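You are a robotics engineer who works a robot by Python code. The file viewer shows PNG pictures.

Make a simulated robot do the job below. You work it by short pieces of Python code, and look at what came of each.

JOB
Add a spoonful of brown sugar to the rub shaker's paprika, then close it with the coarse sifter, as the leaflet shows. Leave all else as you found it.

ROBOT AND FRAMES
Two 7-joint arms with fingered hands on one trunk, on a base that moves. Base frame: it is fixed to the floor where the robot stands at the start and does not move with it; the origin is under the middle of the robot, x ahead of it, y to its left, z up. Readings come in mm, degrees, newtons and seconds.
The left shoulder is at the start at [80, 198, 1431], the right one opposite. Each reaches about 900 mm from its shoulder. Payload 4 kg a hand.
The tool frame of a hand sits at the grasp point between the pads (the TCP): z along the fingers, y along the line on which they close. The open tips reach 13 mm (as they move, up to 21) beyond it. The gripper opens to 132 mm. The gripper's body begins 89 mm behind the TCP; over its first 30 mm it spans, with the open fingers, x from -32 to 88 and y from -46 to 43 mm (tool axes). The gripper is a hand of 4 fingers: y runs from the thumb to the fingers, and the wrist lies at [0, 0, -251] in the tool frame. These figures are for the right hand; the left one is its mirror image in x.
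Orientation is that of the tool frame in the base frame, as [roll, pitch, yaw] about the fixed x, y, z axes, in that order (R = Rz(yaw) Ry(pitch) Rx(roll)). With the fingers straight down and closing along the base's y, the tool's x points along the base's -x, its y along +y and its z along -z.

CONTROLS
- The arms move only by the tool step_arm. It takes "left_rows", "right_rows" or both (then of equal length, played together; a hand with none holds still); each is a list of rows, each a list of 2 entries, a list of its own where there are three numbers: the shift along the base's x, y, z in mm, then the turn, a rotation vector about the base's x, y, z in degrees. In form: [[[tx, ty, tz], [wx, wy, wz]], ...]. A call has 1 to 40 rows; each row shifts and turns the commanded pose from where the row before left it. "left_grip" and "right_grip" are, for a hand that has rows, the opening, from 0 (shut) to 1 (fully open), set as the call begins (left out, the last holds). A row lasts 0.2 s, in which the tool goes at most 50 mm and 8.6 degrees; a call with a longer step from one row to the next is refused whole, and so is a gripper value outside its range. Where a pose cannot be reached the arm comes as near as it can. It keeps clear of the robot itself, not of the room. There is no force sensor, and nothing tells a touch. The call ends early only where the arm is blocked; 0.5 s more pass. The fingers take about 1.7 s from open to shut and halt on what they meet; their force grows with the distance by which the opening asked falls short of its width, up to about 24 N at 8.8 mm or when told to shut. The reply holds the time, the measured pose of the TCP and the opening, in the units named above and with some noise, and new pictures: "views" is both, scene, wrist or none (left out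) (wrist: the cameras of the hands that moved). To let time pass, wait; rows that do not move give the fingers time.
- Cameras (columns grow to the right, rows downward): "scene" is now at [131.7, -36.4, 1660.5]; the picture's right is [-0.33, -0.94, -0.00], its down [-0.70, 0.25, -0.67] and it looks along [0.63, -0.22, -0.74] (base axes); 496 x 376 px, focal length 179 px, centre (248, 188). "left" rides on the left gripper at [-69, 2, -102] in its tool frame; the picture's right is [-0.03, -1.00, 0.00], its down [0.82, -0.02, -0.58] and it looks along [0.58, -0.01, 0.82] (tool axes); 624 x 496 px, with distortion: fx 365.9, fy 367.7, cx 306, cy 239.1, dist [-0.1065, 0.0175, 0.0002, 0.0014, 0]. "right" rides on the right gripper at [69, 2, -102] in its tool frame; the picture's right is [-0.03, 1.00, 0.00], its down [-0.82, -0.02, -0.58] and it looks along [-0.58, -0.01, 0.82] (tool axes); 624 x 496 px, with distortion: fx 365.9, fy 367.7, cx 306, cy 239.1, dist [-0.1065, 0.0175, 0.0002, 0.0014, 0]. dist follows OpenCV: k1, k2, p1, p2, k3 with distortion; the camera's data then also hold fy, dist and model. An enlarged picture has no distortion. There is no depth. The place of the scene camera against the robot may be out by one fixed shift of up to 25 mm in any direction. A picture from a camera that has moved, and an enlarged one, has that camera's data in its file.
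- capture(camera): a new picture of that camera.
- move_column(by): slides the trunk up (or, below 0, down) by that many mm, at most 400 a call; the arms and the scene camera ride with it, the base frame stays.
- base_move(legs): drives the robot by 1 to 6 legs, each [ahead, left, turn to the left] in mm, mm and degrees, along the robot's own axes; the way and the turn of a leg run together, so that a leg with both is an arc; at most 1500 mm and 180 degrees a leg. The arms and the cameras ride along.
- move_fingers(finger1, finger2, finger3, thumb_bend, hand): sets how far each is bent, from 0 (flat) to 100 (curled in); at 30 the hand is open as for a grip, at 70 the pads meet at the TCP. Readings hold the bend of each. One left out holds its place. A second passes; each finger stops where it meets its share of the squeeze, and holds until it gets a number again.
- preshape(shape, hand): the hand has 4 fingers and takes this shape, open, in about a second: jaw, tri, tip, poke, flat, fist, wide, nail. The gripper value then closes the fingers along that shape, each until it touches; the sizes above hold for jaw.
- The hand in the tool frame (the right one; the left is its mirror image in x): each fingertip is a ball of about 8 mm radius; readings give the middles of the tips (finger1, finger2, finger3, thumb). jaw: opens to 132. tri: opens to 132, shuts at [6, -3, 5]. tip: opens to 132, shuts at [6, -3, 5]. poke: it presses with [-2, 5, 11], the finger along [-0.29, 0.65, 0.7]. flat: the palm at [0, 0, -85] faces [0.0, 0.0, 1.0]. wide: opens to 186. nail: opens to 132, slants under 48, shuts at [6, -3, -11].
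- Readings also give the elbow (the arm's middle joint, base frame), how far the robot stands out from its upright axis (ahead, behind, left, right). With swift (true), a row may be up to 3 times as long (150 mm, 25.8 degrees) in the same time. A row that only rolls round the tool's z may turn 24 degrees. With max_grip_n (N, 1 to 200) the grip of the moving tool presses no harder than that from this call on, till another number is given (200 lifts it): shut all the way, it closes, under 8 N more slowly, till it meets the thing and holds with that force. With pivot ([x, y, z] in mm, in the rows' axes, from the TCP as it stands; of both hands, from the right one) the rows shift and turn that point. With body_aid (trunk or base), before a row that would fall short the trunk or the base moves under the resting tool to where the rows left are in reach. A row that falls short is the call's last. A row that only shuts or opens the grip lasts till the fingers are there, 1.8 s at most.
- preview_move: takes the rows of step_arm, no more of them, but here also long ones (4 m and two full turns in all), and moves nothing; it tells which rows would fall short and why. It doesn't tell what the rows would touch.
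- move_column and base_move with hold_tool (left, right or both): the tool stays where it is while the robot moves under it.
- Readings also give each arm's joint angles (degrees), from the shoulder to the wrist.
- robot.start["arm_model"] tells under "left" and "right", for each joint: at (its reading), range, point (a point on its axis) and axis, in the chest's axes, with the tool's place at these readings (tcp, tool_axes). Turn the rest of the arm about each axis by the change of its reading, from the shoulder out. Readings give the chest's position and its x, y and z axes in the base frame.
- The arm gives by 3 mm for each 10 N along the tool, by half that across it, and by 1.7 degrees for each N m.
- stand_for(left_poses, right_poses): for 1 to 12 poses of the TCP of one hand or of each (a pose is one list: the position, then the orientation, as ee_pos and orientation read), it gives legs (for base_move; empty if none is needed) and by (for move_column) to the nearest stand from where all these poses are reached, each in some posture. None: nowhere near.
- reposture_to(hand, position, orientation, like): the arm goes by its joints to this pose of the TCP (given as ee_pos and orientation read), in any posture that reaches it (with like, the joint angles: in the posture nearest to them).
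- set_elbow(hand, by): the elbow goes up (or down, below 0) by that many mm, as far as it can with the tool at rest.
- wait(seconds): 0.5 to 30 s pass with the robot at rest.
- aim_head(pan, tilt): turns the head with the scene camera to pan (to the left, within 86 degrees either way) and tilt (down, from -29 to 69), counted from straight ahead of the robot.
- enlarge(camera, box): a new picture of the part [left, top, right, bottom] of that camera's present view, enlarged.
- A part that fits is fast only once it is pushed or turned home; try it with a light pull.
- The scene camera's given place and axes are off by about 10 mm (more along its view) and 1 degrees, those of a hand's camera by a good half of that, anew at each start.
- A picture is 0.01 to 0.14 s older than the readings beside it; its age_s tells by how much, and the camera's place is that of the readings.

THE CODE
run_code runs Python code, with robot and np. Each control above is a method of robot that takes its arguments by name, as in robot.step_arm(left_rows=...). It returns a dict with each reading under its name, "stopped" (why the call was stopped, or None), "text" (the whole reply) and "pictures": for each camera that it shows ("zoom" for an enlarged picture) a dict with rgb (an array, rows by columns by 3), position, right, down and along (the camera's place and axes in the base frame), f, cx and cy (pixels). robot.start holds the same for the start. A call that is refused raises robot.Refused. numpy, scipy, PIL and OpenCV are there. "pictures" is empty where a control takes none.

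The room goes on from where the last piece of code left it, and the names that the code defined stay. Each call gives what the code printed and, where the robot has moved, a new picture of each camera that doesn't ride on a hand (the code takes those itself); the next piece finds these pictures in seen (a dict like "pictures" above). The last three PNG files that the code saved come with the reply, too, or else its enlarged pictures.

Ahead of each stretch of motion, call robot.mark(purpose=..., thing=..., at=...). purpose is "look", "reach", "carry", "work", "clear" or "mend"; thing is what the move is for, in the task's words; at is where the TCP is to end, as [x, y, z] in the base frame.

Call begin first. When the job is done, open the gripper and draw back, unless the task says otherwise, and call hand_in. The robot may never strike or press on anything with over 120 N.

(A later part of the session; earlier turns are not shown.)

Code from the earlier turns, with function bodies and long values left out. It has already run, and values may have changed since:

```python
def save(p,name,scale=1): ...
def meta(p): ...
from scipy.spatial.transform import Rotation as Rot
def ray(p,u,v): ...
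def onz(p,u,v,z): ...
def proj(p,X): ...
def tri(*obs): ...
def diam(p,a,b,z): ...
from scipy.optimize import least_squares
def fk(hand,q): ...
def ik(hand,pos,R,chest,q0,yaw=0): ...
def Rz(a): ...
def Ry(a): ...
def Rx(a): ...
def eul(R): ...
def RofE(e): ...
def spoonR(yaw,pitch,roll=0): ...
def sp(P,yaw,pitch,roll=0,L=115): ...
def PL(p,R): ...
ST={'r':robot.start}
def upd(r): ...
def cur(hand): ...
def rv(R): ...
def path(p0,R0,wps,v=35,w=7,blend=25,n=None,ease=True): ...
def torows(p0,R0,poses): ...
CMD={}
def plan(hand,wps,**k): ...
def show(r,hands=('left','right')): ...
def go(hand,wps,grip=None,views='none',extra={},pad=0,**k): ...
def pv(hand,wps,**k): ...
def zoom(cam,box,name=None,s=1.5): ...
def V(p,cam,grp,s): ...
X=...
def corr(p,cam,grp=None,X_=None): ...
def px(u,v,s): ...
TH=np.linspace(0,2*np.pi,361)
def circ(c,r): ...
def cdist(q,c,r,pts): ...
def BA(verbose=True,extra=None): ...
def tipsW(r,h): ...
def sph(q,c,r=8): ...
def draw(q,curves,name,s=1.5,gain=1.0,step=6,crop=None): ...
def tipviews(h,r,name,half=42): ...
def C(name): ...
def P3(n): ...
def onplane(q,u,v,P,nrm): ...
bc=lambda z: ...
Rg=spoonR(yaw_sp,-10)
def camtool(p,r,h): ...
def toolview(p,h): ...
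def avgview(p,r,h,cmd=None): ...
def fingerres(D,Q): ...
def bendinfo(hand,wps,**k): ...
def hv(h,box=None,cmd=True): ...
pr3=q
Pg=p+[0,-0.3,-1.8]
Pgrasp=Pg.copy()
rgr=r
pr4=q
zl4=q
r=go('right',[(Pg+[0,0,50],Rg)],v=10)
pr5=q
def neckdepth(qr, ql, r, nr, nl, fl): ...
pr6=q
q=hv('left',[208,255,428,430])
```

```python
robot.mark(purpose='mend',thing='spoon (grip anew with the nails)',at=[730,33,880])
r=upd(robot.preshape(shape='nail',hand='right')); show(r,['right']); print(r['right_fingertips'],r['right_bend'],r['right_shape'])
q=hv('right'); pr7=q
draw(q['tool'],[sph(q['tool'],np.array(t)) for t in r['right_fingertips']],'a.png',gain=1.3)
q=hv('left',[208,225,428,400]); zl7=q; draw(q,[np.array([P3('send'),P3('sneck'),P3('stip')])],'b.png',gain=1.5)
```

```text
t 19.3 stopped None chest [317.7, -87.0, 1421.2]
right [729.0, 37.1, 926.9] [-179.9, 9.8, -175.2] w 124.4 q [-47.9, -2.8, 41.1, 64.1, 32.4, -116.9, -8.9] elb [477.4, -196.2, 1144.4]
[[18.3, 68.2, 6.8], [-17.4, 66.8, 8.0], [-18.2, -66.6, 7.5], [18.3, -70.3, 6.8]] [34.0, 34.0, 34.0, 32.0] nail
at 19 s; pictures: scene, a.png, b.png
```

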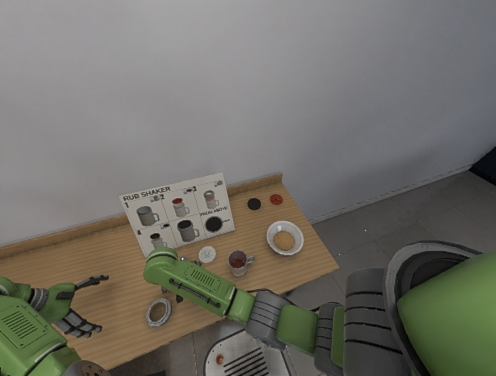

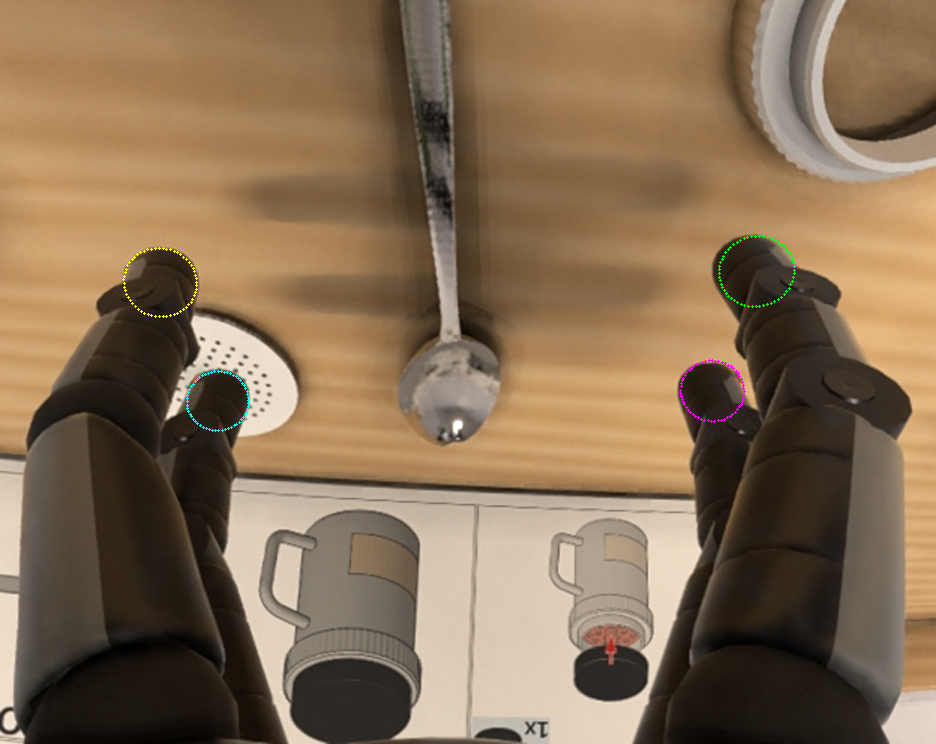

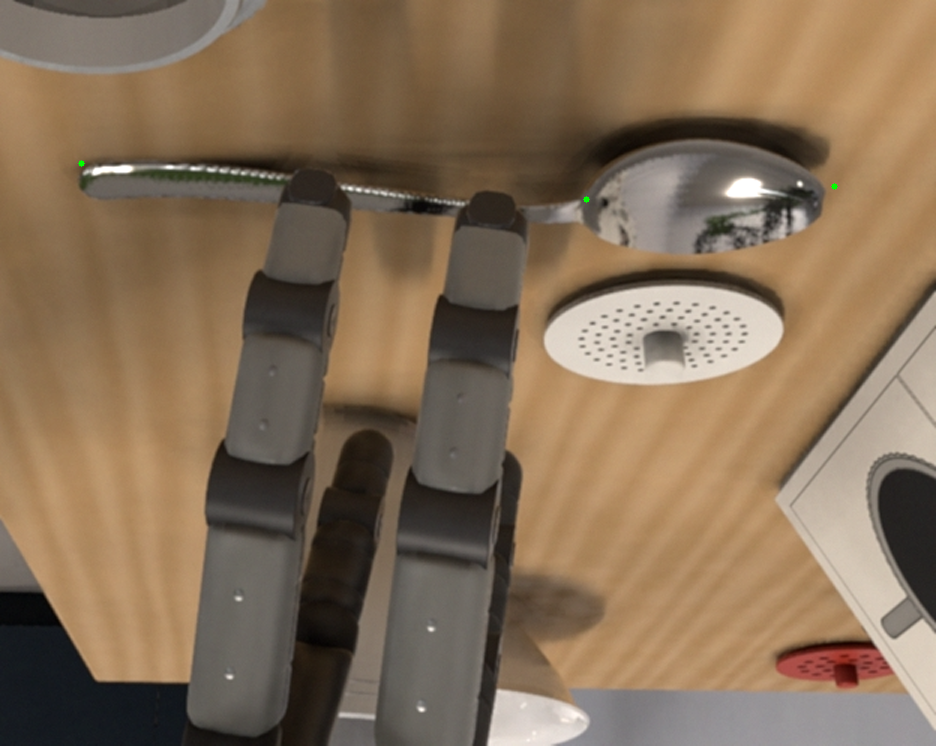

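```python
prof=np.array([[0,2.3],[13.2,2.2],[37.6,3],[62,6.7],[74,9],[86,11.4],[98,13.4],[110,15.4],[121.4,16.6],[134.8,14.9],[199.4,11.4]])
def hpt(q,u,v,s=1.5):
    h=8
    for _ in range(6):
        P=onz(q,*px(u,v,s),X['zt']+h); h=np.interp(P[0]-637.5,*prof.T)
    return P
H=np.array([hpt(pr7,u,v) for u,v in [(425,10),(432,100),(440,200),(447,280),(450,325)]]); print(H)
k=np.polyfit(H[:,0],H[:,1],1); print(np.degrees(np.arctan(k[0])),np.polyval(k,735))
yaw2=np.degrees(np.arctan(k[0])); Rg=spoonR(yaw2,-10)
Pb=np.array([735,np.polyval(k,735),X['zt']+13.3])
Ph=Pb-Rg@[0,0,-5]+[0,0,35]
r=go('right',[(Ph,Rg)],grip=0.15,v=10,n=8); print(r['right_fingertips'],r['right_bend'])
q=hv('right',[186,130,426,321]); pr8=q
draw(q['tool'],[sph(q['tool'],np.array(t)) for t in r['right_fingertips']],'a.png',gain=1.8)
q=hv('left',[238,245,398,372]); zl8=q; draw(q,[sph(q,t) for t in tipsW(r,'right')],'b.png',gain=1.7)
```

```text
[[671.9  24.2 859.9]
 [693.7  26.8 862.8]
 [721.4  30.2 867.9]
 [747.7  33.7 872.4]
 [767.1  35.6 872.5]]
6.9526998455713755 31.8722221535182
t 21.5 stopped None chest [317.8, -87.0, 1421.2]
right [734.9, 32.0, 901.7] [-179.9, 10.0, -173.2] w 25.5 q [-46.6, -1.6, 37.5, 62.9, 29.7, -111.2, -14.6] elb [481.2, -196.3, 1139.0]
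  err [-1.   0.   1.4] [-0.1 -0.  -0.2] rows 8
[[18.3, 18.2, -11.1], [-17.9, 18.7, -11.8], [-17.6, -18.9, -10.8], [17.9, -22.5, -11.5]] [70.0, 69.0, 69.0, 51.0]
at 22 s; pictures: scene, a.png, b.png
```

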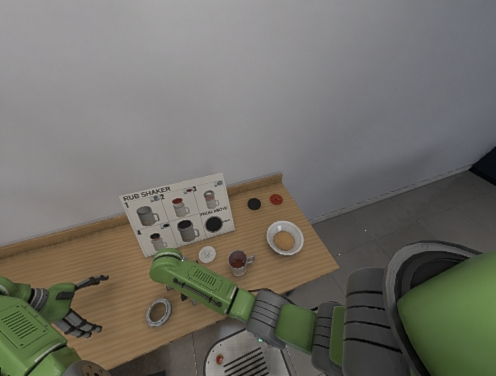

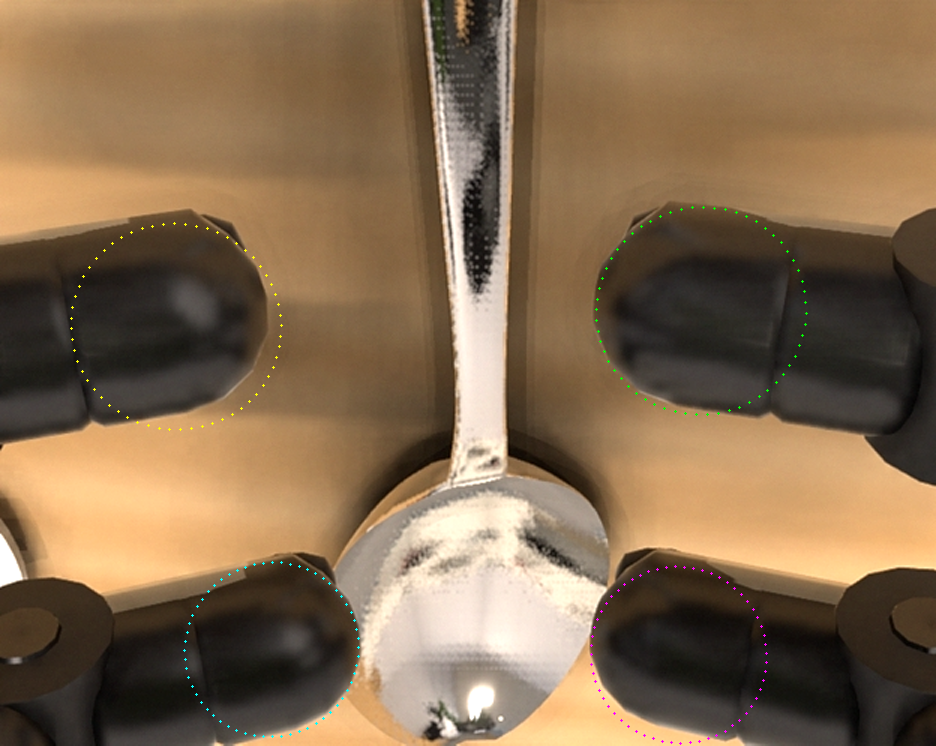

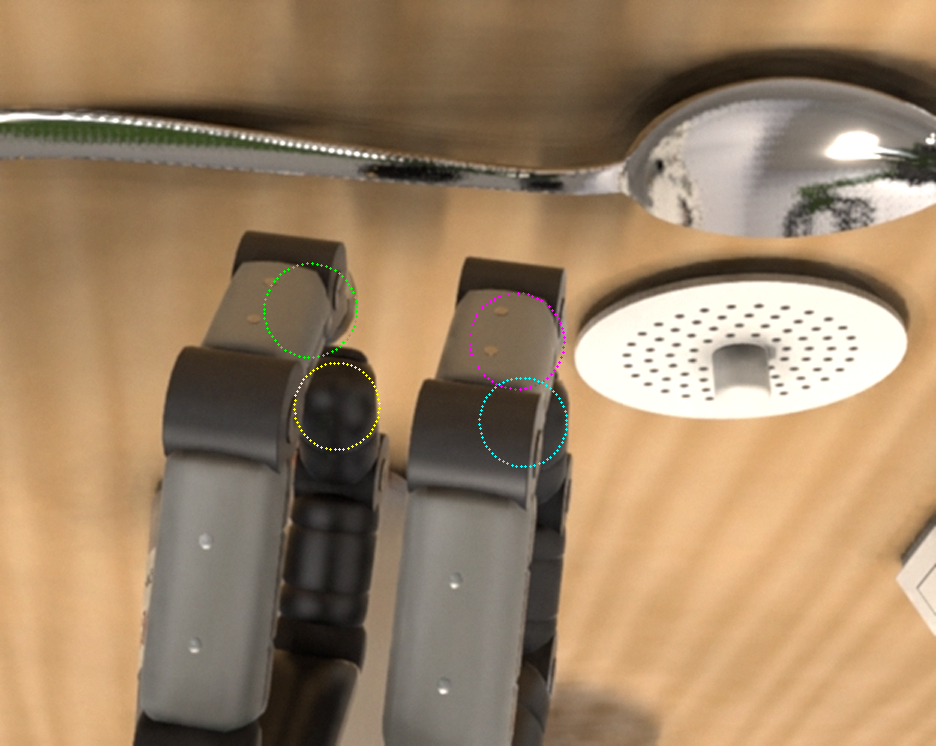

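```python
H=np.array([hpt(pr8,u,v) for u,v in [(469,10),(473,120),(478,250),(480,350),(480,440)]]); print(H)
k=np.polyfit(H[:,0],H[:,1],1); print(np.degrees(np.arctan(k[0])),np.polyval(k,716.5))
Pb=np.array([716.5,np.polyval(k,716.5),X['zt']+9.9]); OFFR=np.array([-1.0,0,1.5])
Pg=Pb-Rg@[0,0,-6.5]-OFFR; print(Pg)
r=go('right',[(Pg+[0,0,14],Rg),(Pg+[0,0,2.5],Rg)],v=12,blend=8); print(r['right_fingertips'],r['right_bend'])
q=hv('right',[186,130,426,321]); pr9=q
draw(q['tool'],[sph(q['tool'],np.array(t)) for t in r['right_fingertips']],'a.png',gain=1.8)
q=hv('left',[238,225,358,320]); zl9=q; draw(q,[sph(q,t) for t in tipsW(r,'right')],'b.png',gain=1.7)
```

```text
[[713.2  29.2 866.3]
 [724.2  30.6 868.5]
 [738.9  32.6 870.9]
 [751.8  34.1 872.8]
 [766.7  35.6 872.6]]
6.910303111749169 29.706147655110698
[718.6  29.8 859. ]
t 23.2 stopped None chest [317.7, -87.1, 1421.2]
right [718.1, 29.5, 862.5] [-179.9, 10.0, -173.2] w 18.7 q [-48.1, -2.8, 33.8, 62.4, 26.0, -103.8, -16.1] elb [470.5, -205.1, 1128.3]
  err [-0.5 -0.3  1. ] [-0.1 -0.  -0.2] rows 6
[[18.3, 18.2, -11.1], [-17.5, 18.4, -11.1], [-17.8, -18.1, -11.2], [19.0, -18.4, -10.7]] [70.0, 70.0, 70.0, 54.0]
at 23 s; pictures: scene, a.png, b.png
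```

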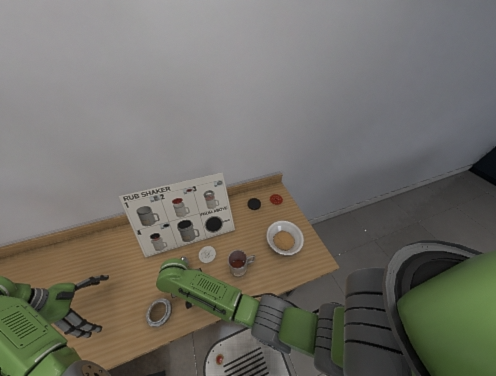

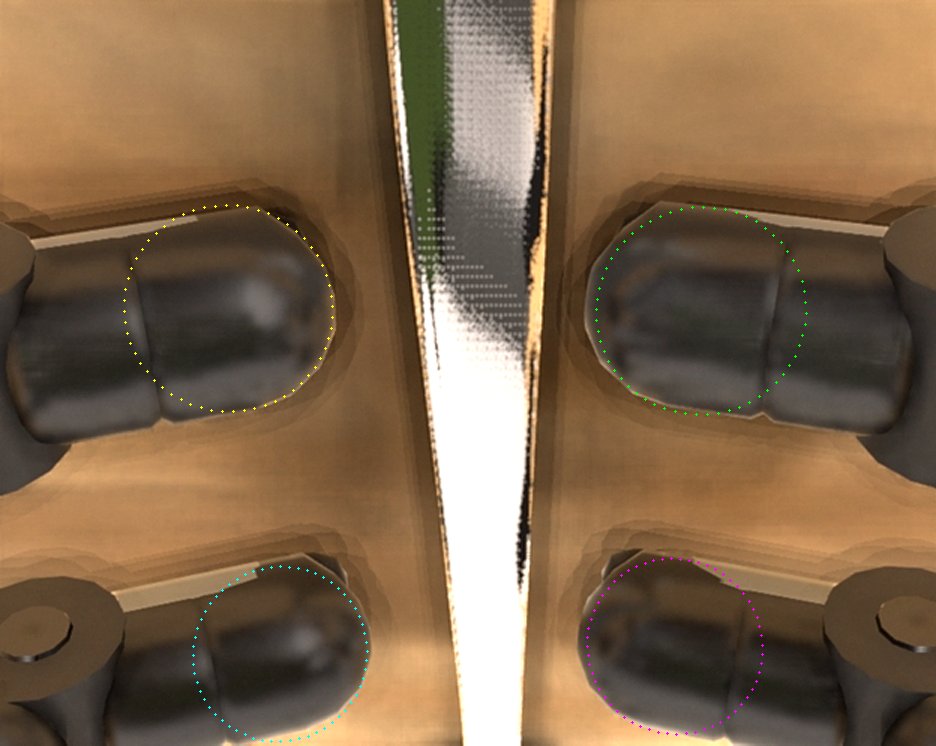

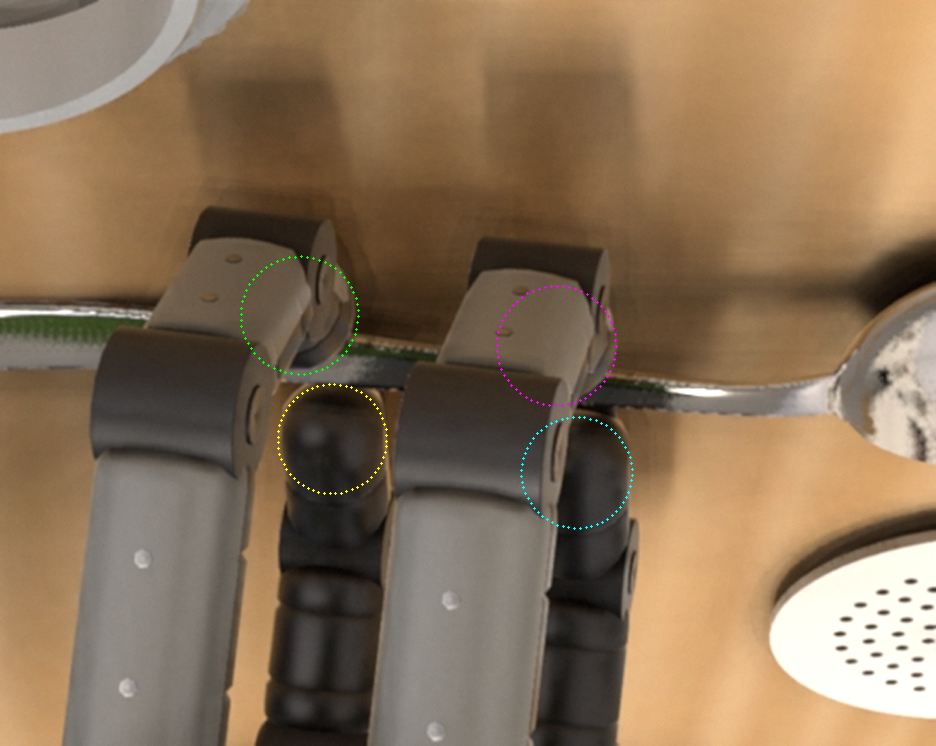

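```python
p,R=CMD['right']; Pg=p+[0,0.9,0]
r=upd(robot.step_arm(right_rows=[[[0,0.9,0],[0,0,0]]]+[[[0,0,0],[0,0,0]]]*5,right_grip=0,max_grip_n=6,views='none')); CMD['right']=(Pg,Rg); show(r,['right']); print(r['right_fingertips'],r['right_bend'])
Pgrasp=Pg.copy(); rgr=r
q=hv('right',[186,130,476,361]); pr10=q
draw(q['tool'],[sph(q['tool'],np.array(t)) for t in r['right_fingertips']],'a.png',gain=1.8,step=12)
q=hv('left',[208,215,418,382]); zl10=q; draw(q,[sph(q,t) for t in tipsW(r,'right')],'b.png',gain=1.7,step=12)
```

```text
t 25.0 stopped None chest [317.3, -87.2, 1421.3]
right [717.4, 30.6, 863.0] [-180.0, 10.0, -173.3] w 5.0 q [-48.2, -2.6, 33.9, 62.3, 26.1, -104.1, -15.8] elb [468.9, -204.4, 1132.3]
[[17.8, 9.9, -11.5], [-18.0, 9.8, -10.6], [-16.9, -8.8, -12.0], [17.9, -11.5, -10.6]] [74.0, 74.0, 74.0, 58.0]
at 25 s; pictures: scene, a.png, b.png
```

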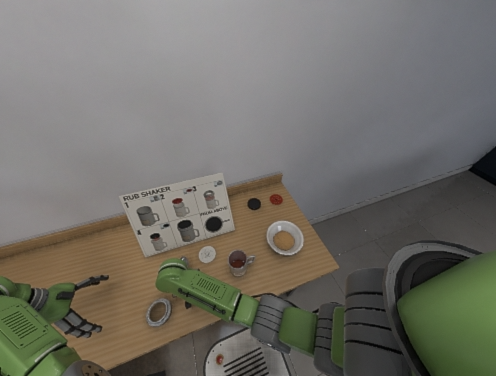

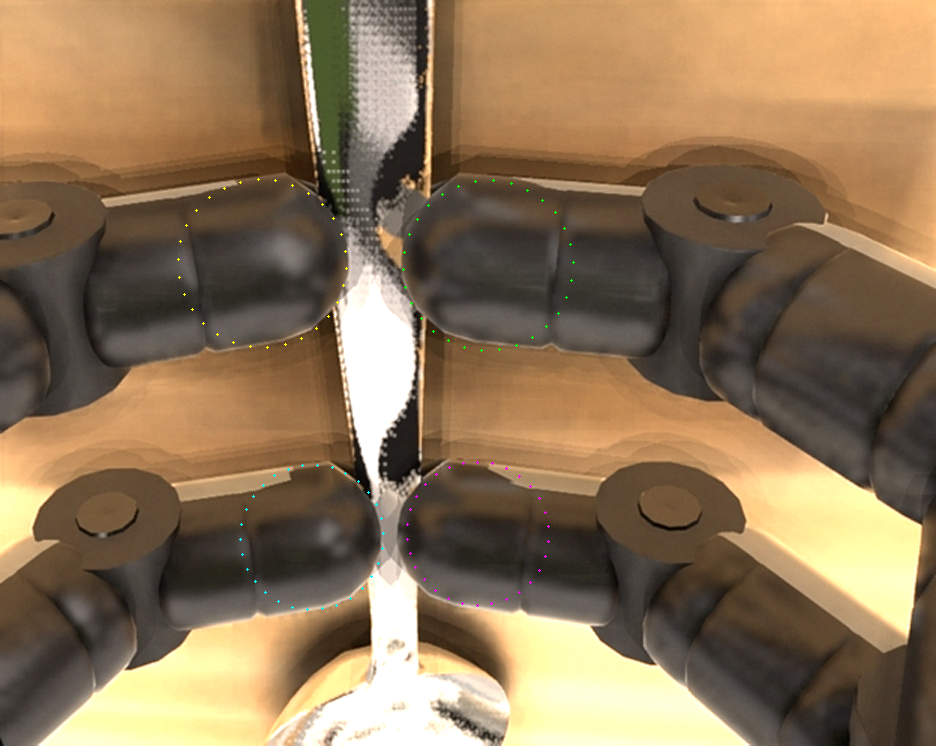

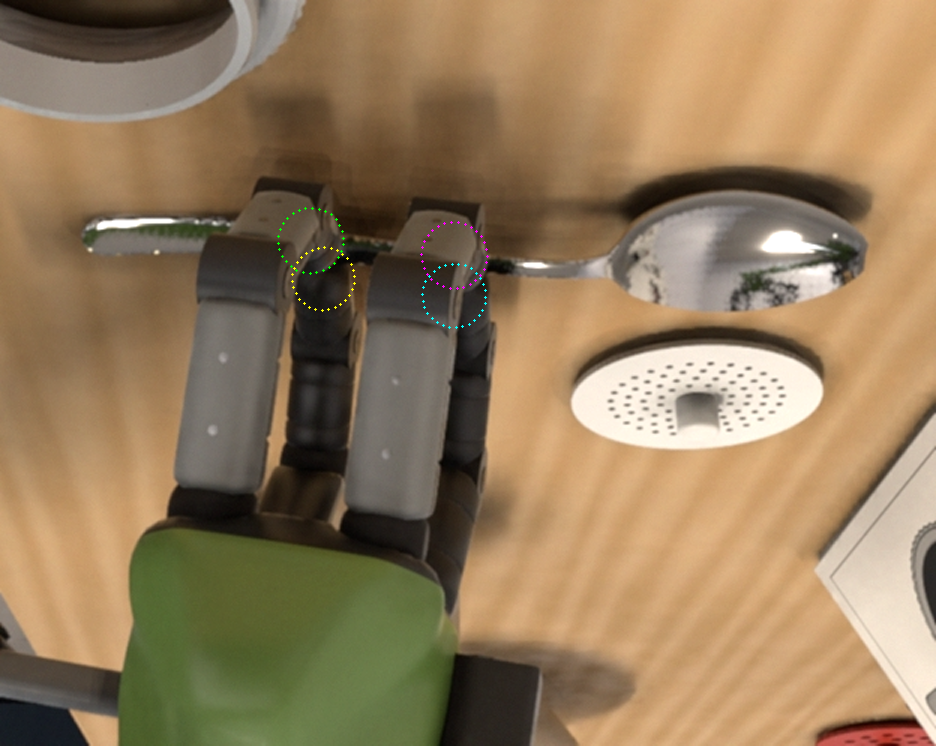

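```python
robot.mark(purpose='carry',thing='spoon',at=[float(x) for x in Pg+[0,0,16]])
r=go('right',[(Pg+[0,0,16],Rg)],v=8,n=3); print(r['right_fingertips'],r['right_bend'])
q=hv('right'); pr11=q
draw(q['tool'],[sph(q['tool'],np.array(t)) for t in r['right_fingertips']],'a.png',gain=1.5,step=12)
q=hv('left',[208,215,418,382]); zl11=q; draw(q,[sph(q,t) for t in tipsW(r,'right')],'b.png',gain=1.7,step=12)
```

```text
t 25.9 stopped None chest [317.5, -87.1, 1421.2]
right [715.9, 29.6, 879.1] [-180.0, 10.0, -173.3] w 4.9 q [-48.3, -4.0, 36.3, 63.7, 27.7, -107.4, -14.4] elb [468.5, -205.4, 1132.1]
  err [-2.7 -1.1  1.6] [-0.  -0.  -0.3] rows 3
[[18.2, 10.4, -10.8], [-18.0, 9.8, -10.6], [-18.6, -8.0, -11.6], [18.3, -10.6, -11.2]] [74.0, 74.0, 75.0, 59.0]
at 26 s; pictures: scene, a.png, b.png
```

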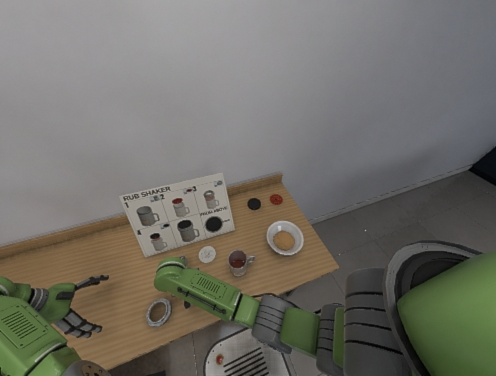

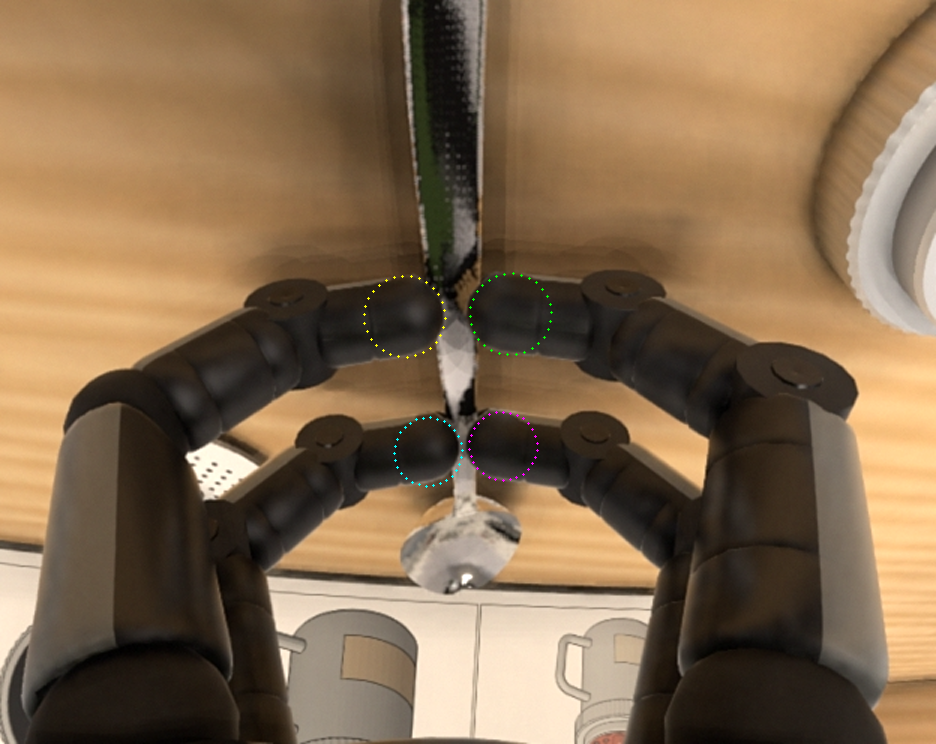

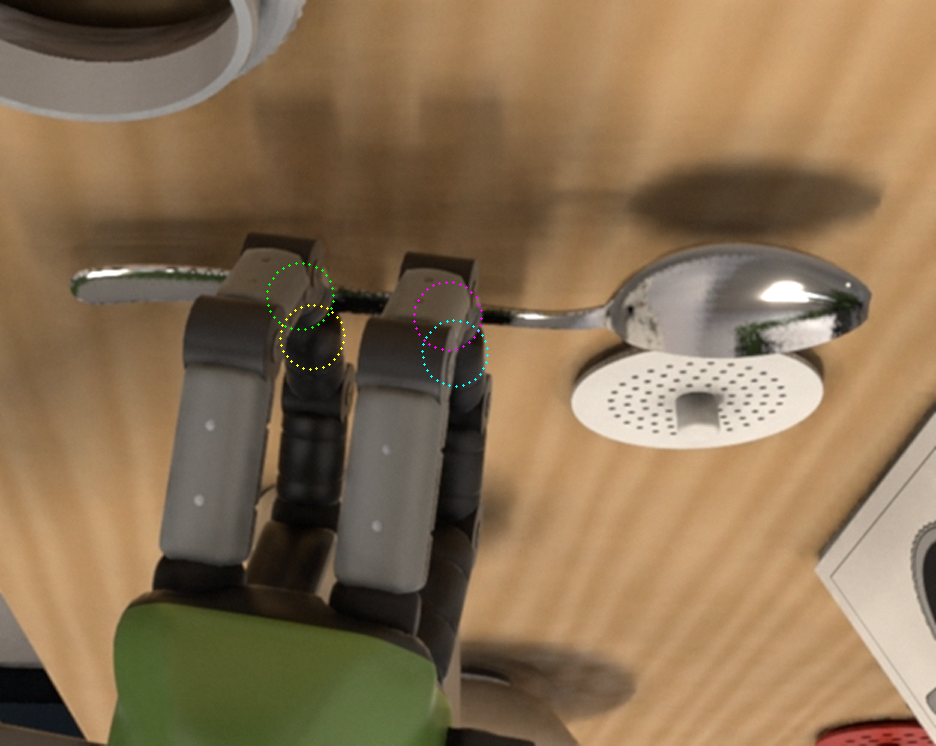

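```python
r11=ST['r']
pr12=hv('right',[255,318,365,406]); draw(pr12,[],'a.png',gain=1.2)
zl12=hv('left',[335,245,415,309]); draw(zl12,[],'b.png',gain=1.5)
zs12=corr(zoom('scene',[165,245,215,283]),'scene'); draw(zs12,[],'c.png',s=2)
```

```text
at 26 s; pictures: a.png, b.png, c.png
```

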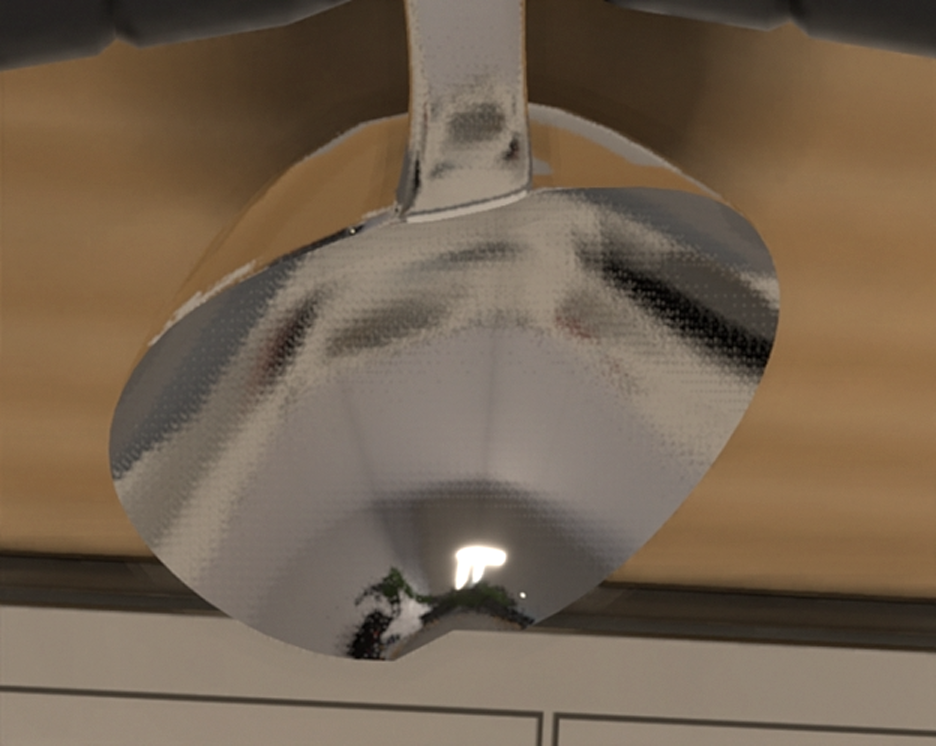

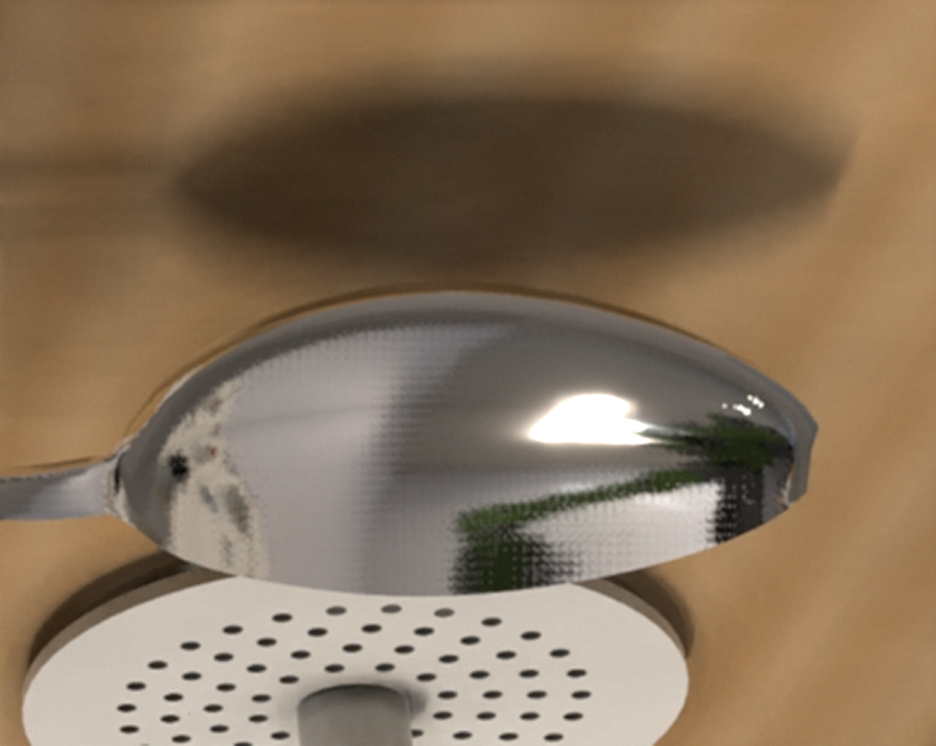

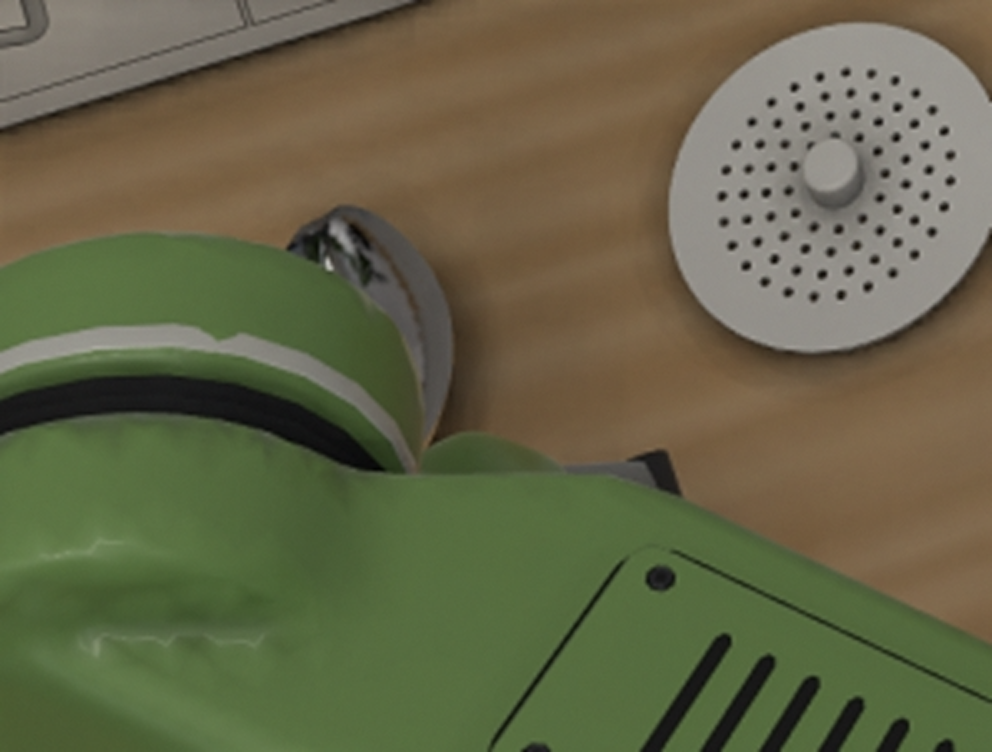

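```python
def egg(x):
    c=x[:3]; Rr=Rot.from_euler('ZYX',x[3:6],degrees=True).as_matrix(); a,b,e=x[6:9]
    L=np.c_[a*np.cos(TH),b*np.sin(TH)*(1-e*np.cos(TH)),0*TH]; return c+L@Rr.T,Rr
def curvedist(uv,pts):
    out=[]
    for pt in pts:
        d=uv[:-1]-pt; i=np.argmin((d**2).sum(1)); t=uv[i+1]-uv[i-1 if i else -2]; t/=np.linalg.norm(t); out.append(t[0]*d[i,1]-t[1]*d[i,0])
    return np.array(out)
RP=[(400,217),(300,255),(200,305),(140,360),(110,440),(130,520),(200,597),(290,648),(385,660),(530,630),(620,565),(700,485),(760,385),(780,300),(750,225),(680,191),(590,187),(530,193)]
LP=[(118,475),(160,410),(240,346),(350,305),(470,292),(600,308),(720,352),(800,405),(806,495),(720,543),(600,577),(440,595),(280,583),(170,550),(125,515)]
Pc=CMD['right'][0]+OFFR; Rc=RofE(r11['right_orientation'])
def f(x):
    W,_=egg(x); T=(W-Pc)@Rc
    return np.r_[curvedist(proj(pr12['tool'],T),[np.array(px(*p,1.5)) for p in RP])/2,curvedist(proj(zl12,W+x[9:12]),[np.array(px(*p,1.5)) for p in LP])/2,(x[9:12]-[-1,0,0])/1.2,(x[6]-32.5)/0.7]
s=least_squares(f,[803,40,885,7,4,-12,32,21,0.1,0,0,0]); print(s.cost,s.x); W,Rs=egg(s.x)
SC=Rc.T@(s.x[:3]-Pc); RS=Rc.T@Rs; STIP=SC+RS@[s.x[6],0,0]; print('centre',SC,'tip',STIP,'RS',RS.round(3).tolist())
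Wt=(W-Pc)@Rc; EGG=s.x.copy()
draw(pr12['tool'],[Wt],'a.png'); draw(zl12,[W+s.x[9:12]],'b.png',gain=1.4)
```

```text
79.51171900108082 [805.6  39.7 887.7   4.8   0.4 -12.9  32.2  20.3   0.2  -3.4   0.6  -0.2]
centre [-88.6  -1.3   6.7] tip [-120.3   -2.4   12.5] RS [[-0.983, 0.008, -0.183], [-0.033, 0.974, 0.224], [0.18, 0.226, -0.957]]
at 26 s; pictures: a.png, b.png
```

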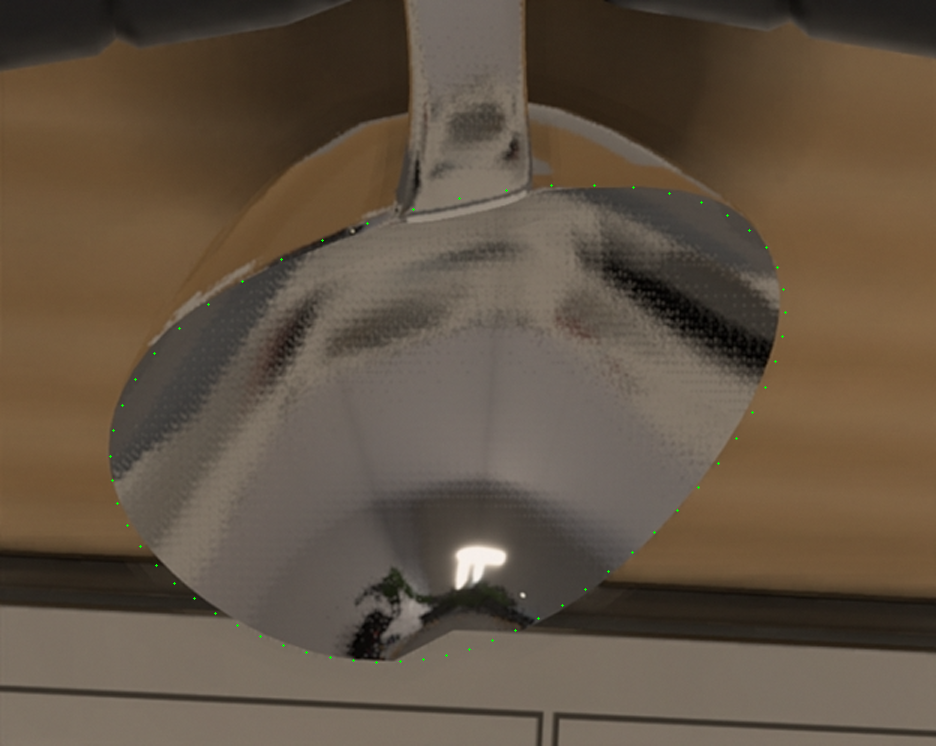

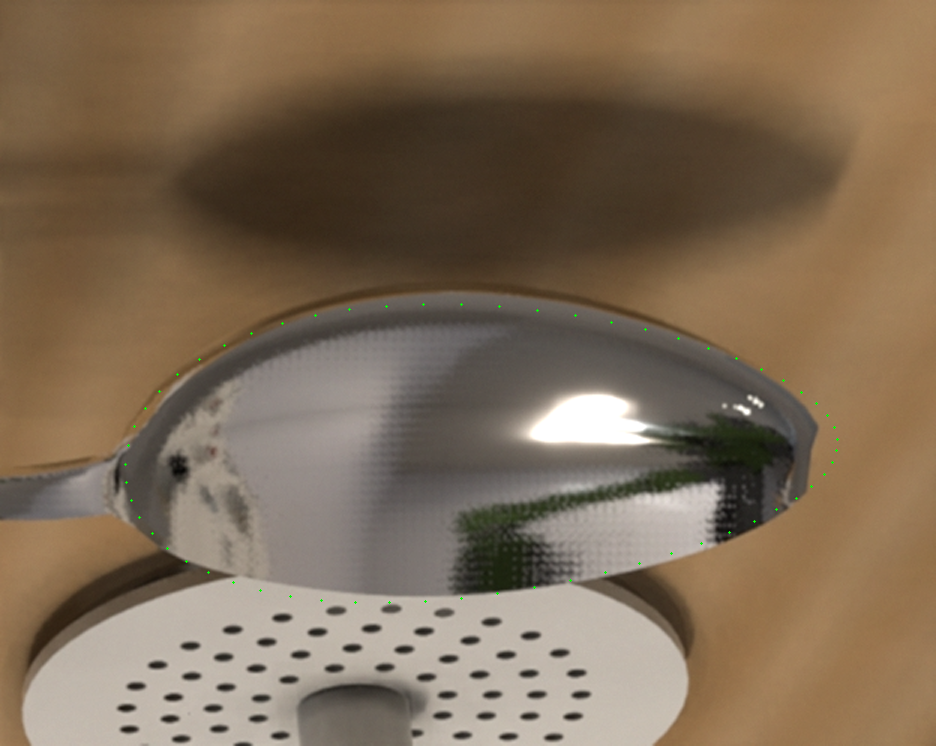

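```python
STIP=np.array([-119.0,-2.4,12.3]); TIPS=RS.T@(STIP-SC); print(TIPS)
def spose(tip,yaw,pitch,roll=0):
    Rt=Rz(yaw)@Ry(pitch)@Rx(roll)@RS.T
    return np.array(tip,float)-Rt@STIP,Rt
# point model of spoon and hand in the tool frame
uu,vv=np.meshgrid(np.linspace(-1,1,17),np.linspace(-1,1,9)); m=uu**2+vv**2<=1.001
bowlpts=SC+np.c_[31.5*uu[m],21*vv[m]*(1-0.15*uu[m]),-11.5*np.sqrt(np.clip(1-uu[m]**2-vv[m]**2,0,1))**1.4]@RS.T
hand_pts=[]
for s_,h_ in prof[:10]:
    d=np.array([79-s_,0,-(h_-9.9)]); d=Ry(-10)@d if False else np.array([d[0]*np.cos(.1745)+d[2]*np.sin(.1745),0,-d[0]*np.sin(.1745)+d[2]*np.cos(.1745)])
    for y in (-6,6): hand_pts.append(d+[0,y,-4])
handle=np.array(hand_pts); print(handle[::2])
fing=np.array([[x,y*sg,z] for x in (-27,27) for sg in (-1,1) for y,z in [(8,0),(25,-3),(42,-10),(62,-45),(58,-90)]]+[[x,y,z] for x in (-35,95) for y in (-46,46) for z in (-85,-120)])
B=np.array([X['bx'],X['by']]); M=np.array([X['mx'],X['my']])
BPROF=np.array([[0,865],[30,865.3],[37,866.5],[43,869],[50,874],[56,879.5],[66,892],[72,904],[80,912],[85,913]])
def clear(p,R):
    out={}
    for n,pts in [('sb',bowlpts),('hd',handle),('fg',fing)]:
        W=p+pts@R.T; rr=np.linalg.norm(W[:,:2]-B,axis=1)
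        dense=np.c_[np.linspace(0,85,171),np.interp(np.linspace(0,85,171),*BPROF.T)]
        d=np.sqrt((rr[:,None]-dense[:,0])**2+(W[:,2:3]-dense[:,1])**2).min(1)*np.where((rr<85)&(W[:,2]<np.interp(rr,*BPROF.T)),-1,1)
        rm=np.linalg.norm(W[:,:2]-M,axis=1); dm=np.hypot(np.abs(rm-36.4).clip(1.5)-1.5,(W[:,2]-963).clip(0))
        dh=np.sqrt((W[:,0]-M[0])**2+((W[:,1]-(M[1]-58)).__abs__()-18).clip(0)**2+(W[:,2]-936).clip(0)**2)-5
        out[n]=(round(d.min(),1),round(min(dm.min(),dh.min()),1))
    return out
def scoop_wps(yaw,K):
    d=Rz(yaw)@[1,0,0]; return [spose(np.r_[B,0]+d*s+[0,0,z],yaw,th) for s,z,th in K]
K=[(-20,915,52),(-20,880,52),(-14,867.5,50),(0,866.5,44),(15,867,38),(28,868,34),(38,870,31),(46,875,28),(53,883,23),(58,893,17),(60,906,10),(56,925,3),(45,945,0)]
for yaw in (-50,-70):
    q=np.array(ST['r']['right_joint angles']); print('yaw',yaw)
    for k_,(p,R) in zip(K,scoop_wps(yaw,K)):
        q,e=ik('right',p,R,ST['r']['chest position'],q); print(k_,p,clear(p,R),q.round(0),round(e,1))
def pour_wps(yaw,K):
    d=Rz(yaw)@[1,0,0]; return [spose(np.r_[M,963]+d*s+[0,0,z],yaw,th) for s,z,th in K]
KP=[(24,24,0),(23,12,12),(20,-2,25),(15,-14,40),(8,-23,58),(2,-28,75)]
for yaw in (-70,-90):
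    q=np.array(ST['r']['right_joint angles']); print('yaw',yaw)
    for k_,(p,R) in zip(KP,pour_wps(yaw,KP)):
        q,e=ik('right',p,R,ST['r']['chest position'],q); print(k_,p,clear(p,R),q.round(0),round(e,1))
```

```text
float64(26.1), np.float64(87.3)), 'fg': (np.float64(35.4), np.float64(78.0))} [  32.  -19.   84.   18.   97. -159.    8.] 0.0
(-14, 867.5, 50) [ 685.6 -343.8  952.8] {'sb': (np.float64(1.9), np.float64(112.0)), 'hd': (np.float64(19.5), np.float64(81.5)), 'fg': (np.float64(20.8), np.float64(69.2))} [  32.  -19.   79.   24.   94. -156.    5.] 0.0
(0, 866.5, 44) [ 689.2 -348.1  942.6] {'sb': (np.float64(0.8), np.float64(120.7)), 'hd': (np.float64(21.5), np.float64(75.8)), 'fg': (np.float64(14.2), np.float64(64.1))} [  31.  -23.   76.   35.   87. -151.    1.] 0.0
(15, 867, 38) [ 694.  -353.9  933. ] {'sb': (np.float64(0.7), np.float64(130.8)), 'hd': (np.float64(19.6), np.float64(73.0)), 'fg': (np.float64(10.5), np.float64(62.2))} [  31.  -26.   72.   45.   81. -145.   -5.] 0.0
(28, 868, 34) [ 699.6 -360.5  926.9] {'sb': (np.float64(1.2), np.float64(140.4)), 'hd': (np.float64(18.4), np.float64(70.3)), 'fg': (np.float64(12.3), np.float64(65.1))} [  30.  -26.   69.   50.   76. -141.   -8.] 0.0
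(38, 870, 31) [ 704.1 -365.9  923.4] {'sb': (np.float64(2.3), np.float64(148.0)), 'hd': (np.float64(16.9), np.float64(69.6)), 'fg': (np.float64(14.7), np.float64(68.7))} [  30.  -27.   67.   53.   72. -138.  -11.] 0.0
(46, 875, 28) [ 707.6 -370.   922.7] {'sb': (np.float64(2.6), np.float64(154.0)), 'hd': (np.float64(17.8), np.float64(68.8)), 'fg': (np.float64(17.0), np.float64(71.9))} [  30.  -28.   66.   57.   69. -135.  -13.] 0.0
(53, 883, 23) [ 709.7 -372.5  920.9] {'sb': (np.float64(4.0), np.float64(158.6)), 'hd': (np.float64(15.2), np.float64(67.0)), 'fg': (np.float64(12.3), np.float64(72.3))} [  29.  -30.   64.   63.   64. -130.  -16.] 0.0
(58, 893, 17) [ 710.7 -373.8  918.9] {'sb': (np.float64(6.3), np.float64(161.5)), 'hd': (np.float64(11.8), np.float64(65.7)), 'fg': (np.float64(7.2), np.float64(71.1))} [  27.  -34.   62.   71.   58. -123.  -21.] 0.0
(60, 906, 10) [ 710.6 -373.6  917.4] {'sb': (np.float64(11.0), np.float64(161.7)), 'hd': (np.float64(8.3), np.float64(65.2)), 'fg': (np.float64(2.8), np.float64(68.5))} [  25.  -38.   59.   79.   50. -115.  -25.] 0.0
(56, 925, 3) [ 707.7 -370.1  921.8] {'sb': (np.float64(25.7), np.float64(157.4)), 'hd': (np.float64(9.4), np.float64(64.4)), 'fg': (np.float64(6.5), np.float64(62.7))} [  22.  -43.   56.   88.   42. -107.  -28.] 0.0
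(45, 945, 0) [ 700.8 -361.9  935.6] {'sb': (np.float64(47.5), np.float64(147.8)), 'hd': (np.float64(22.8), np.float64(64.1)), 'fg': (np.float64(22.4), np.float64(54.7))} [  19.  -47.   56.   93.   39. -105.  -26.] 0.0
yaw -70
(-20, 915, 52) [ 714.1 -324.2 1003.2] {'sb': (np.float64(36.6), np.float64(106.2)), 'hd': (np.float64(56.1), np.float64(94.6)), 'fg': (np.float64(70.4), np.float64(93.1))} [  33.  -31.   94.   25.   94. -144.   15.] 0.0
(-20, 880, 52) [ 714.1 -324.2  968.2] {'sb': (np.float64(14.3), np.float64(104.1)), 'hd': (np.float64(26.1), np.float64(69.8)), 'fg': (np.float64(35.4), np.float64(65.4))} [  33.  -28.   86.   27.   90. -139.   10.] 0.0
(-14, 867.5, 50) [ 715.2 -327.   952.8] {'sb': (np.float64(1.9), np.float64(108.6)), 'hd': (np.float64(19.5), np.float64(58.7)), 'fg': (np.float64(20.8), np.float64(56.5))} [  33.  -28.   83.   30.   86. -136.    7.] 0.0
(0, 866.5, 44) [ 717.1 -332.2  942.6] {'sb': (np.float64(0.8), np.float64(118.3)), 'hd': (np.float64(21.5), np.float64(51.2)), 'fg': (np.float64(14.2), np.float64(53.7))} [  32.  -31.   81.   37.   79. -131.    3.] 0.0
(15, 867, 38) [ 719.6 -339.3  933. ] {'sb': (np.float64(0.7), np.float64(129.1)), 'hd': (np.float64(19.6), np.float64(41.8)), 'fg': (np.float64(10.5), np.float64(55.9))} [  30.  -34.   80.   43.   72. -126.    0.] 0.0
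(28, 868, 34) [ 722.6 -347.4  926.9] {'sb': (np.float64(1.2), np.float64(139.5)), 'hd': (np.float64(18.4), np.float64(37.0)), 'fg': (np.float64(12.3), np.float64(62.6))} [  30.  -34.   78.   46.   68. -122.   -2.] 0.0
(38, 870, 31) [ 725.  -354.1  923.4] {'sb': (np.float64(2.3), np.float64(147.6)), 'hd': (np.float64(16.9), np.float64(35.0)), 'fg': (np.float64(14.7), np.float64(68.9))} [  29.  -35.   77.   49.   64. -120.   -4.] 0.0
(46, 875, 28) [ 726.8 -359.1  922.7] {'sb': (np.float64(2.6), np.float64(154.0)), 'hd': (np.float64(17.8), np.float64(35.0)), 'fg': (np.float64(17.0), np.float64(73.7))} [  28.  -36.   77.   51.   61. -118.   -5.] 0.0
(53, 883, 23) [ 728.  -362.2  920.9] {'sb': (np.float64(4.0), np.float64(158.6)), 'hd': (np.float64(15.2), np.float64(31.8)), 'fg': (np.float64(12.3), np.float64(76.2))} [  26.  -39.   76.   56.   55. -114.   -6.] 0.0
(58, 893, 17) [ 728.5 -363.7  918.9] {'sb': (np.float64(6.3), np.float64(161.4)), 'hd': (np.float64(11.8), np.float64(28.7)), 'fg': (np.float64(7.2), np.float64(77.2))} [  23.  -42.   74.   62.   48. -108.   -7.] 0.0
(60, 906, 10) [ 728.4 -363.5  917.4] {'sb': (np.float64(11.0), np.float64(161.6)), 'hd': (np.float64(8.3), np.float64(26.6)), 'fg': (np.float64(2.8), np.float64(66.7))} [  19.  -46.   73.   68.   39. -102.   -7.] 0.0
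(56, 925, 3) [ 726.9 -359.2  921.8] {'sb': (np.float64(25.7), np.float64(156.7)), 'hd': (np.float64(9.4), np.float64(21.9)), 'fg': (np.float64(6.5), np.float64(50.8))} [ 14. -50.  71.  74.  30. -97.  -5.] 0.0
(45, 945, 0) [ 723.2 -349.2  935.6] {'sb': (np.float64(47.5), np.float64(146.0)), 'hd': (np.float64(22.8), np.float64(13.3)), 'fg': (np.float64(22.4), np.float64(50.5))} [  9. -53.  72.  78.  27. -97.  -1.] 0.0
yaw -70
(24, 24, 0) [675.6 -90.4 977.6] {'sb': (np.float64(152.5), np.float64(18.0)), 'hd': (np.float64(209.2), np.float64(22.8)), 'fg': (np.float64(232.3), np.float64(35.7))} [ -46.  -37.   63.   84.   30. -127.   66.] 0.0
(23, 12, 12) [675.4 -90.1 990.6] {'sb': (np.float64(147.9), np.float64(16.1)), 'hd': (np.float64(209.5), np.float64(24.2)), 'fg': (np.float64(235.0), np.float64(40.1))} [ -36.  -41.   64.   89.   40. -123.   59.] 0.0
(20, -2, 25) [ 676.6  -93.4 1002.9] {'sb': (np.float64(145.3), np.float64(12.7)), 'hd': (np.float64(208.3), np.float64(23.9)), 'fg': (np.float64(235.0), np.float64(42.7))} [ -25.  -44.   64.   92.   55. -121.   52.] 0.0
(15, -14, 40) [ 679.9 -102.5 1018.5] {'sb': (np.float64(146.6), np.float64(11.9)), 'hd': (np.float64(205.7), np.float64(26.2)), 'fg': (np.float64(228.5), np.float64(46.4))} [ -10.  -44.   66.   89.   74. -124.   45.] 0.0
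(8, -23, 58) [ 686.5 -120.6 1036.2] {'sb': (np.float64(151.6), np.float64(12.7)), 'hd': (np.float64(200.2), np.float64(31.5)), 'fg': (np.float64(203.4), np.float64(52.9))} [   5.  -42.   69.   77.   99. -132.   43.] 0.0
(2, -28, 75) [ 695.2 -144.3 1047.8] {'sb': (np.float64(156.8), np.float64(13.2)), 'hd': (np.float64(191.4), np.float64(38.1)), 'fg': (np.float64(171.0), np.float64(59.4))} [  15.  -36.   70.   60.  122. -144.   46.] 0.0
yaw -90
(24, 24, 0) [708.2 -84.9 977.6] {'sb': (np.float64(152.4), np.float64(18.0)), 'hd': (np.float64(210.6), np.float64(22.8)), 'fg': (np.float64(235.8), np.float64(35.7))} [ -44.  -29.   68.   68.   30. -130.   86.] 0.0
(23, 12, 12) [708.2 -84.5 990.6] {'sb': (np.float64(147.8), np.float64(16.1)), 'hd': (np.float64(210.4), np.float64(24.2)), 'fg': (np.float64(237.7), np.float64(40.1))} [ -37.  -36.   68.   78.   36. -123.   79.] 0.0
(20, -2, 25) [ 708.2  -88.  1002.9] {'sb': (np.float64(145.3), np.float64(12.7)), 'hd': (np.float64(208.6), np.float64(23.9)), 'fg': (np.float64(236.5), np.float64(42.7))} [ -28.  -41.   66.   87.   44. -115.   70.] 0.0
(15, -14, 40) [ 708.2  -97.7 1018.5] {'sb': (np.float64(146.6), np.float64(11.9)), 'hd': (np.float64(205.3), np.float64(26.2)), 'fg': (np.float64(230.5), np.float64(46.4))} [ -14.  -46.   64.   93.   59. -109.   58.] 0.0
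(8, -23, 58) [ 708.2 -116.9 1036.2] {'sb': (np.float64(151.6), np.float64(12.7)), 'hd': (np.float64(199.1), np.float64(31.5)), 'fg': (np.float64(203.4), np.float64(52.9))} [   3.  -47.   61.   92.   82. -109.   45.] 0.0
(2, -28, 75) [ 708.2 -142.2 1047.8] {'sb': (np.float64(156.8), np.float64(13.2)), 'hd': (np.float64(189.7), np.float64(38.1)), 'fg': (np.float64(170.3), np.float64(59.4))} [  17.  -44.   59.   83.  105. -118.   40.] 0.0
at 26 s; pictures: none, as the robot has not moved
```

```python
p,R=CMD['right']
r=go('right',[(p+[0,0,22],R)],n=5,v=6,grip=0,extra=dict(max_grip_n=10)); print(r['right_fingertips'],r['right_bend'])
q=hv('right',[255,318,365,406]); draw(q['tool'],[Wt],'a.png',gain=1.2)
q=hv('right'); draw(q['tool'],[Wt]+[sph(q['tool'],np.array(t)) for t in r['right_fingertips']],'b.png',gain=1.4,step=12)
```

```text
t 27.2 stopped None chest [317.7, -87.1, 1421.2]
right [718.6, 30.4, 901.8] [-179.9, 10.0, -173.3] w 4.4 q [-48.3, -5.1, 39.5, 64.9, 30.0, -112.1, -12.4] elb [465.4, -205.4, 1136.4]
  err [-0.  -0.3  2.3] [-0.1 -0.  -0.3] rows 5
[[17.8, 9.0, -10.8], [-18.0, 9.8, -10.6], [-17.8, -8.8, -10.8], [18.0, -11.7, -11.7]] [74.0, 74.0, 74.0, 58.0]
at 27 s; pictures: scene, a.png, b.png
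```

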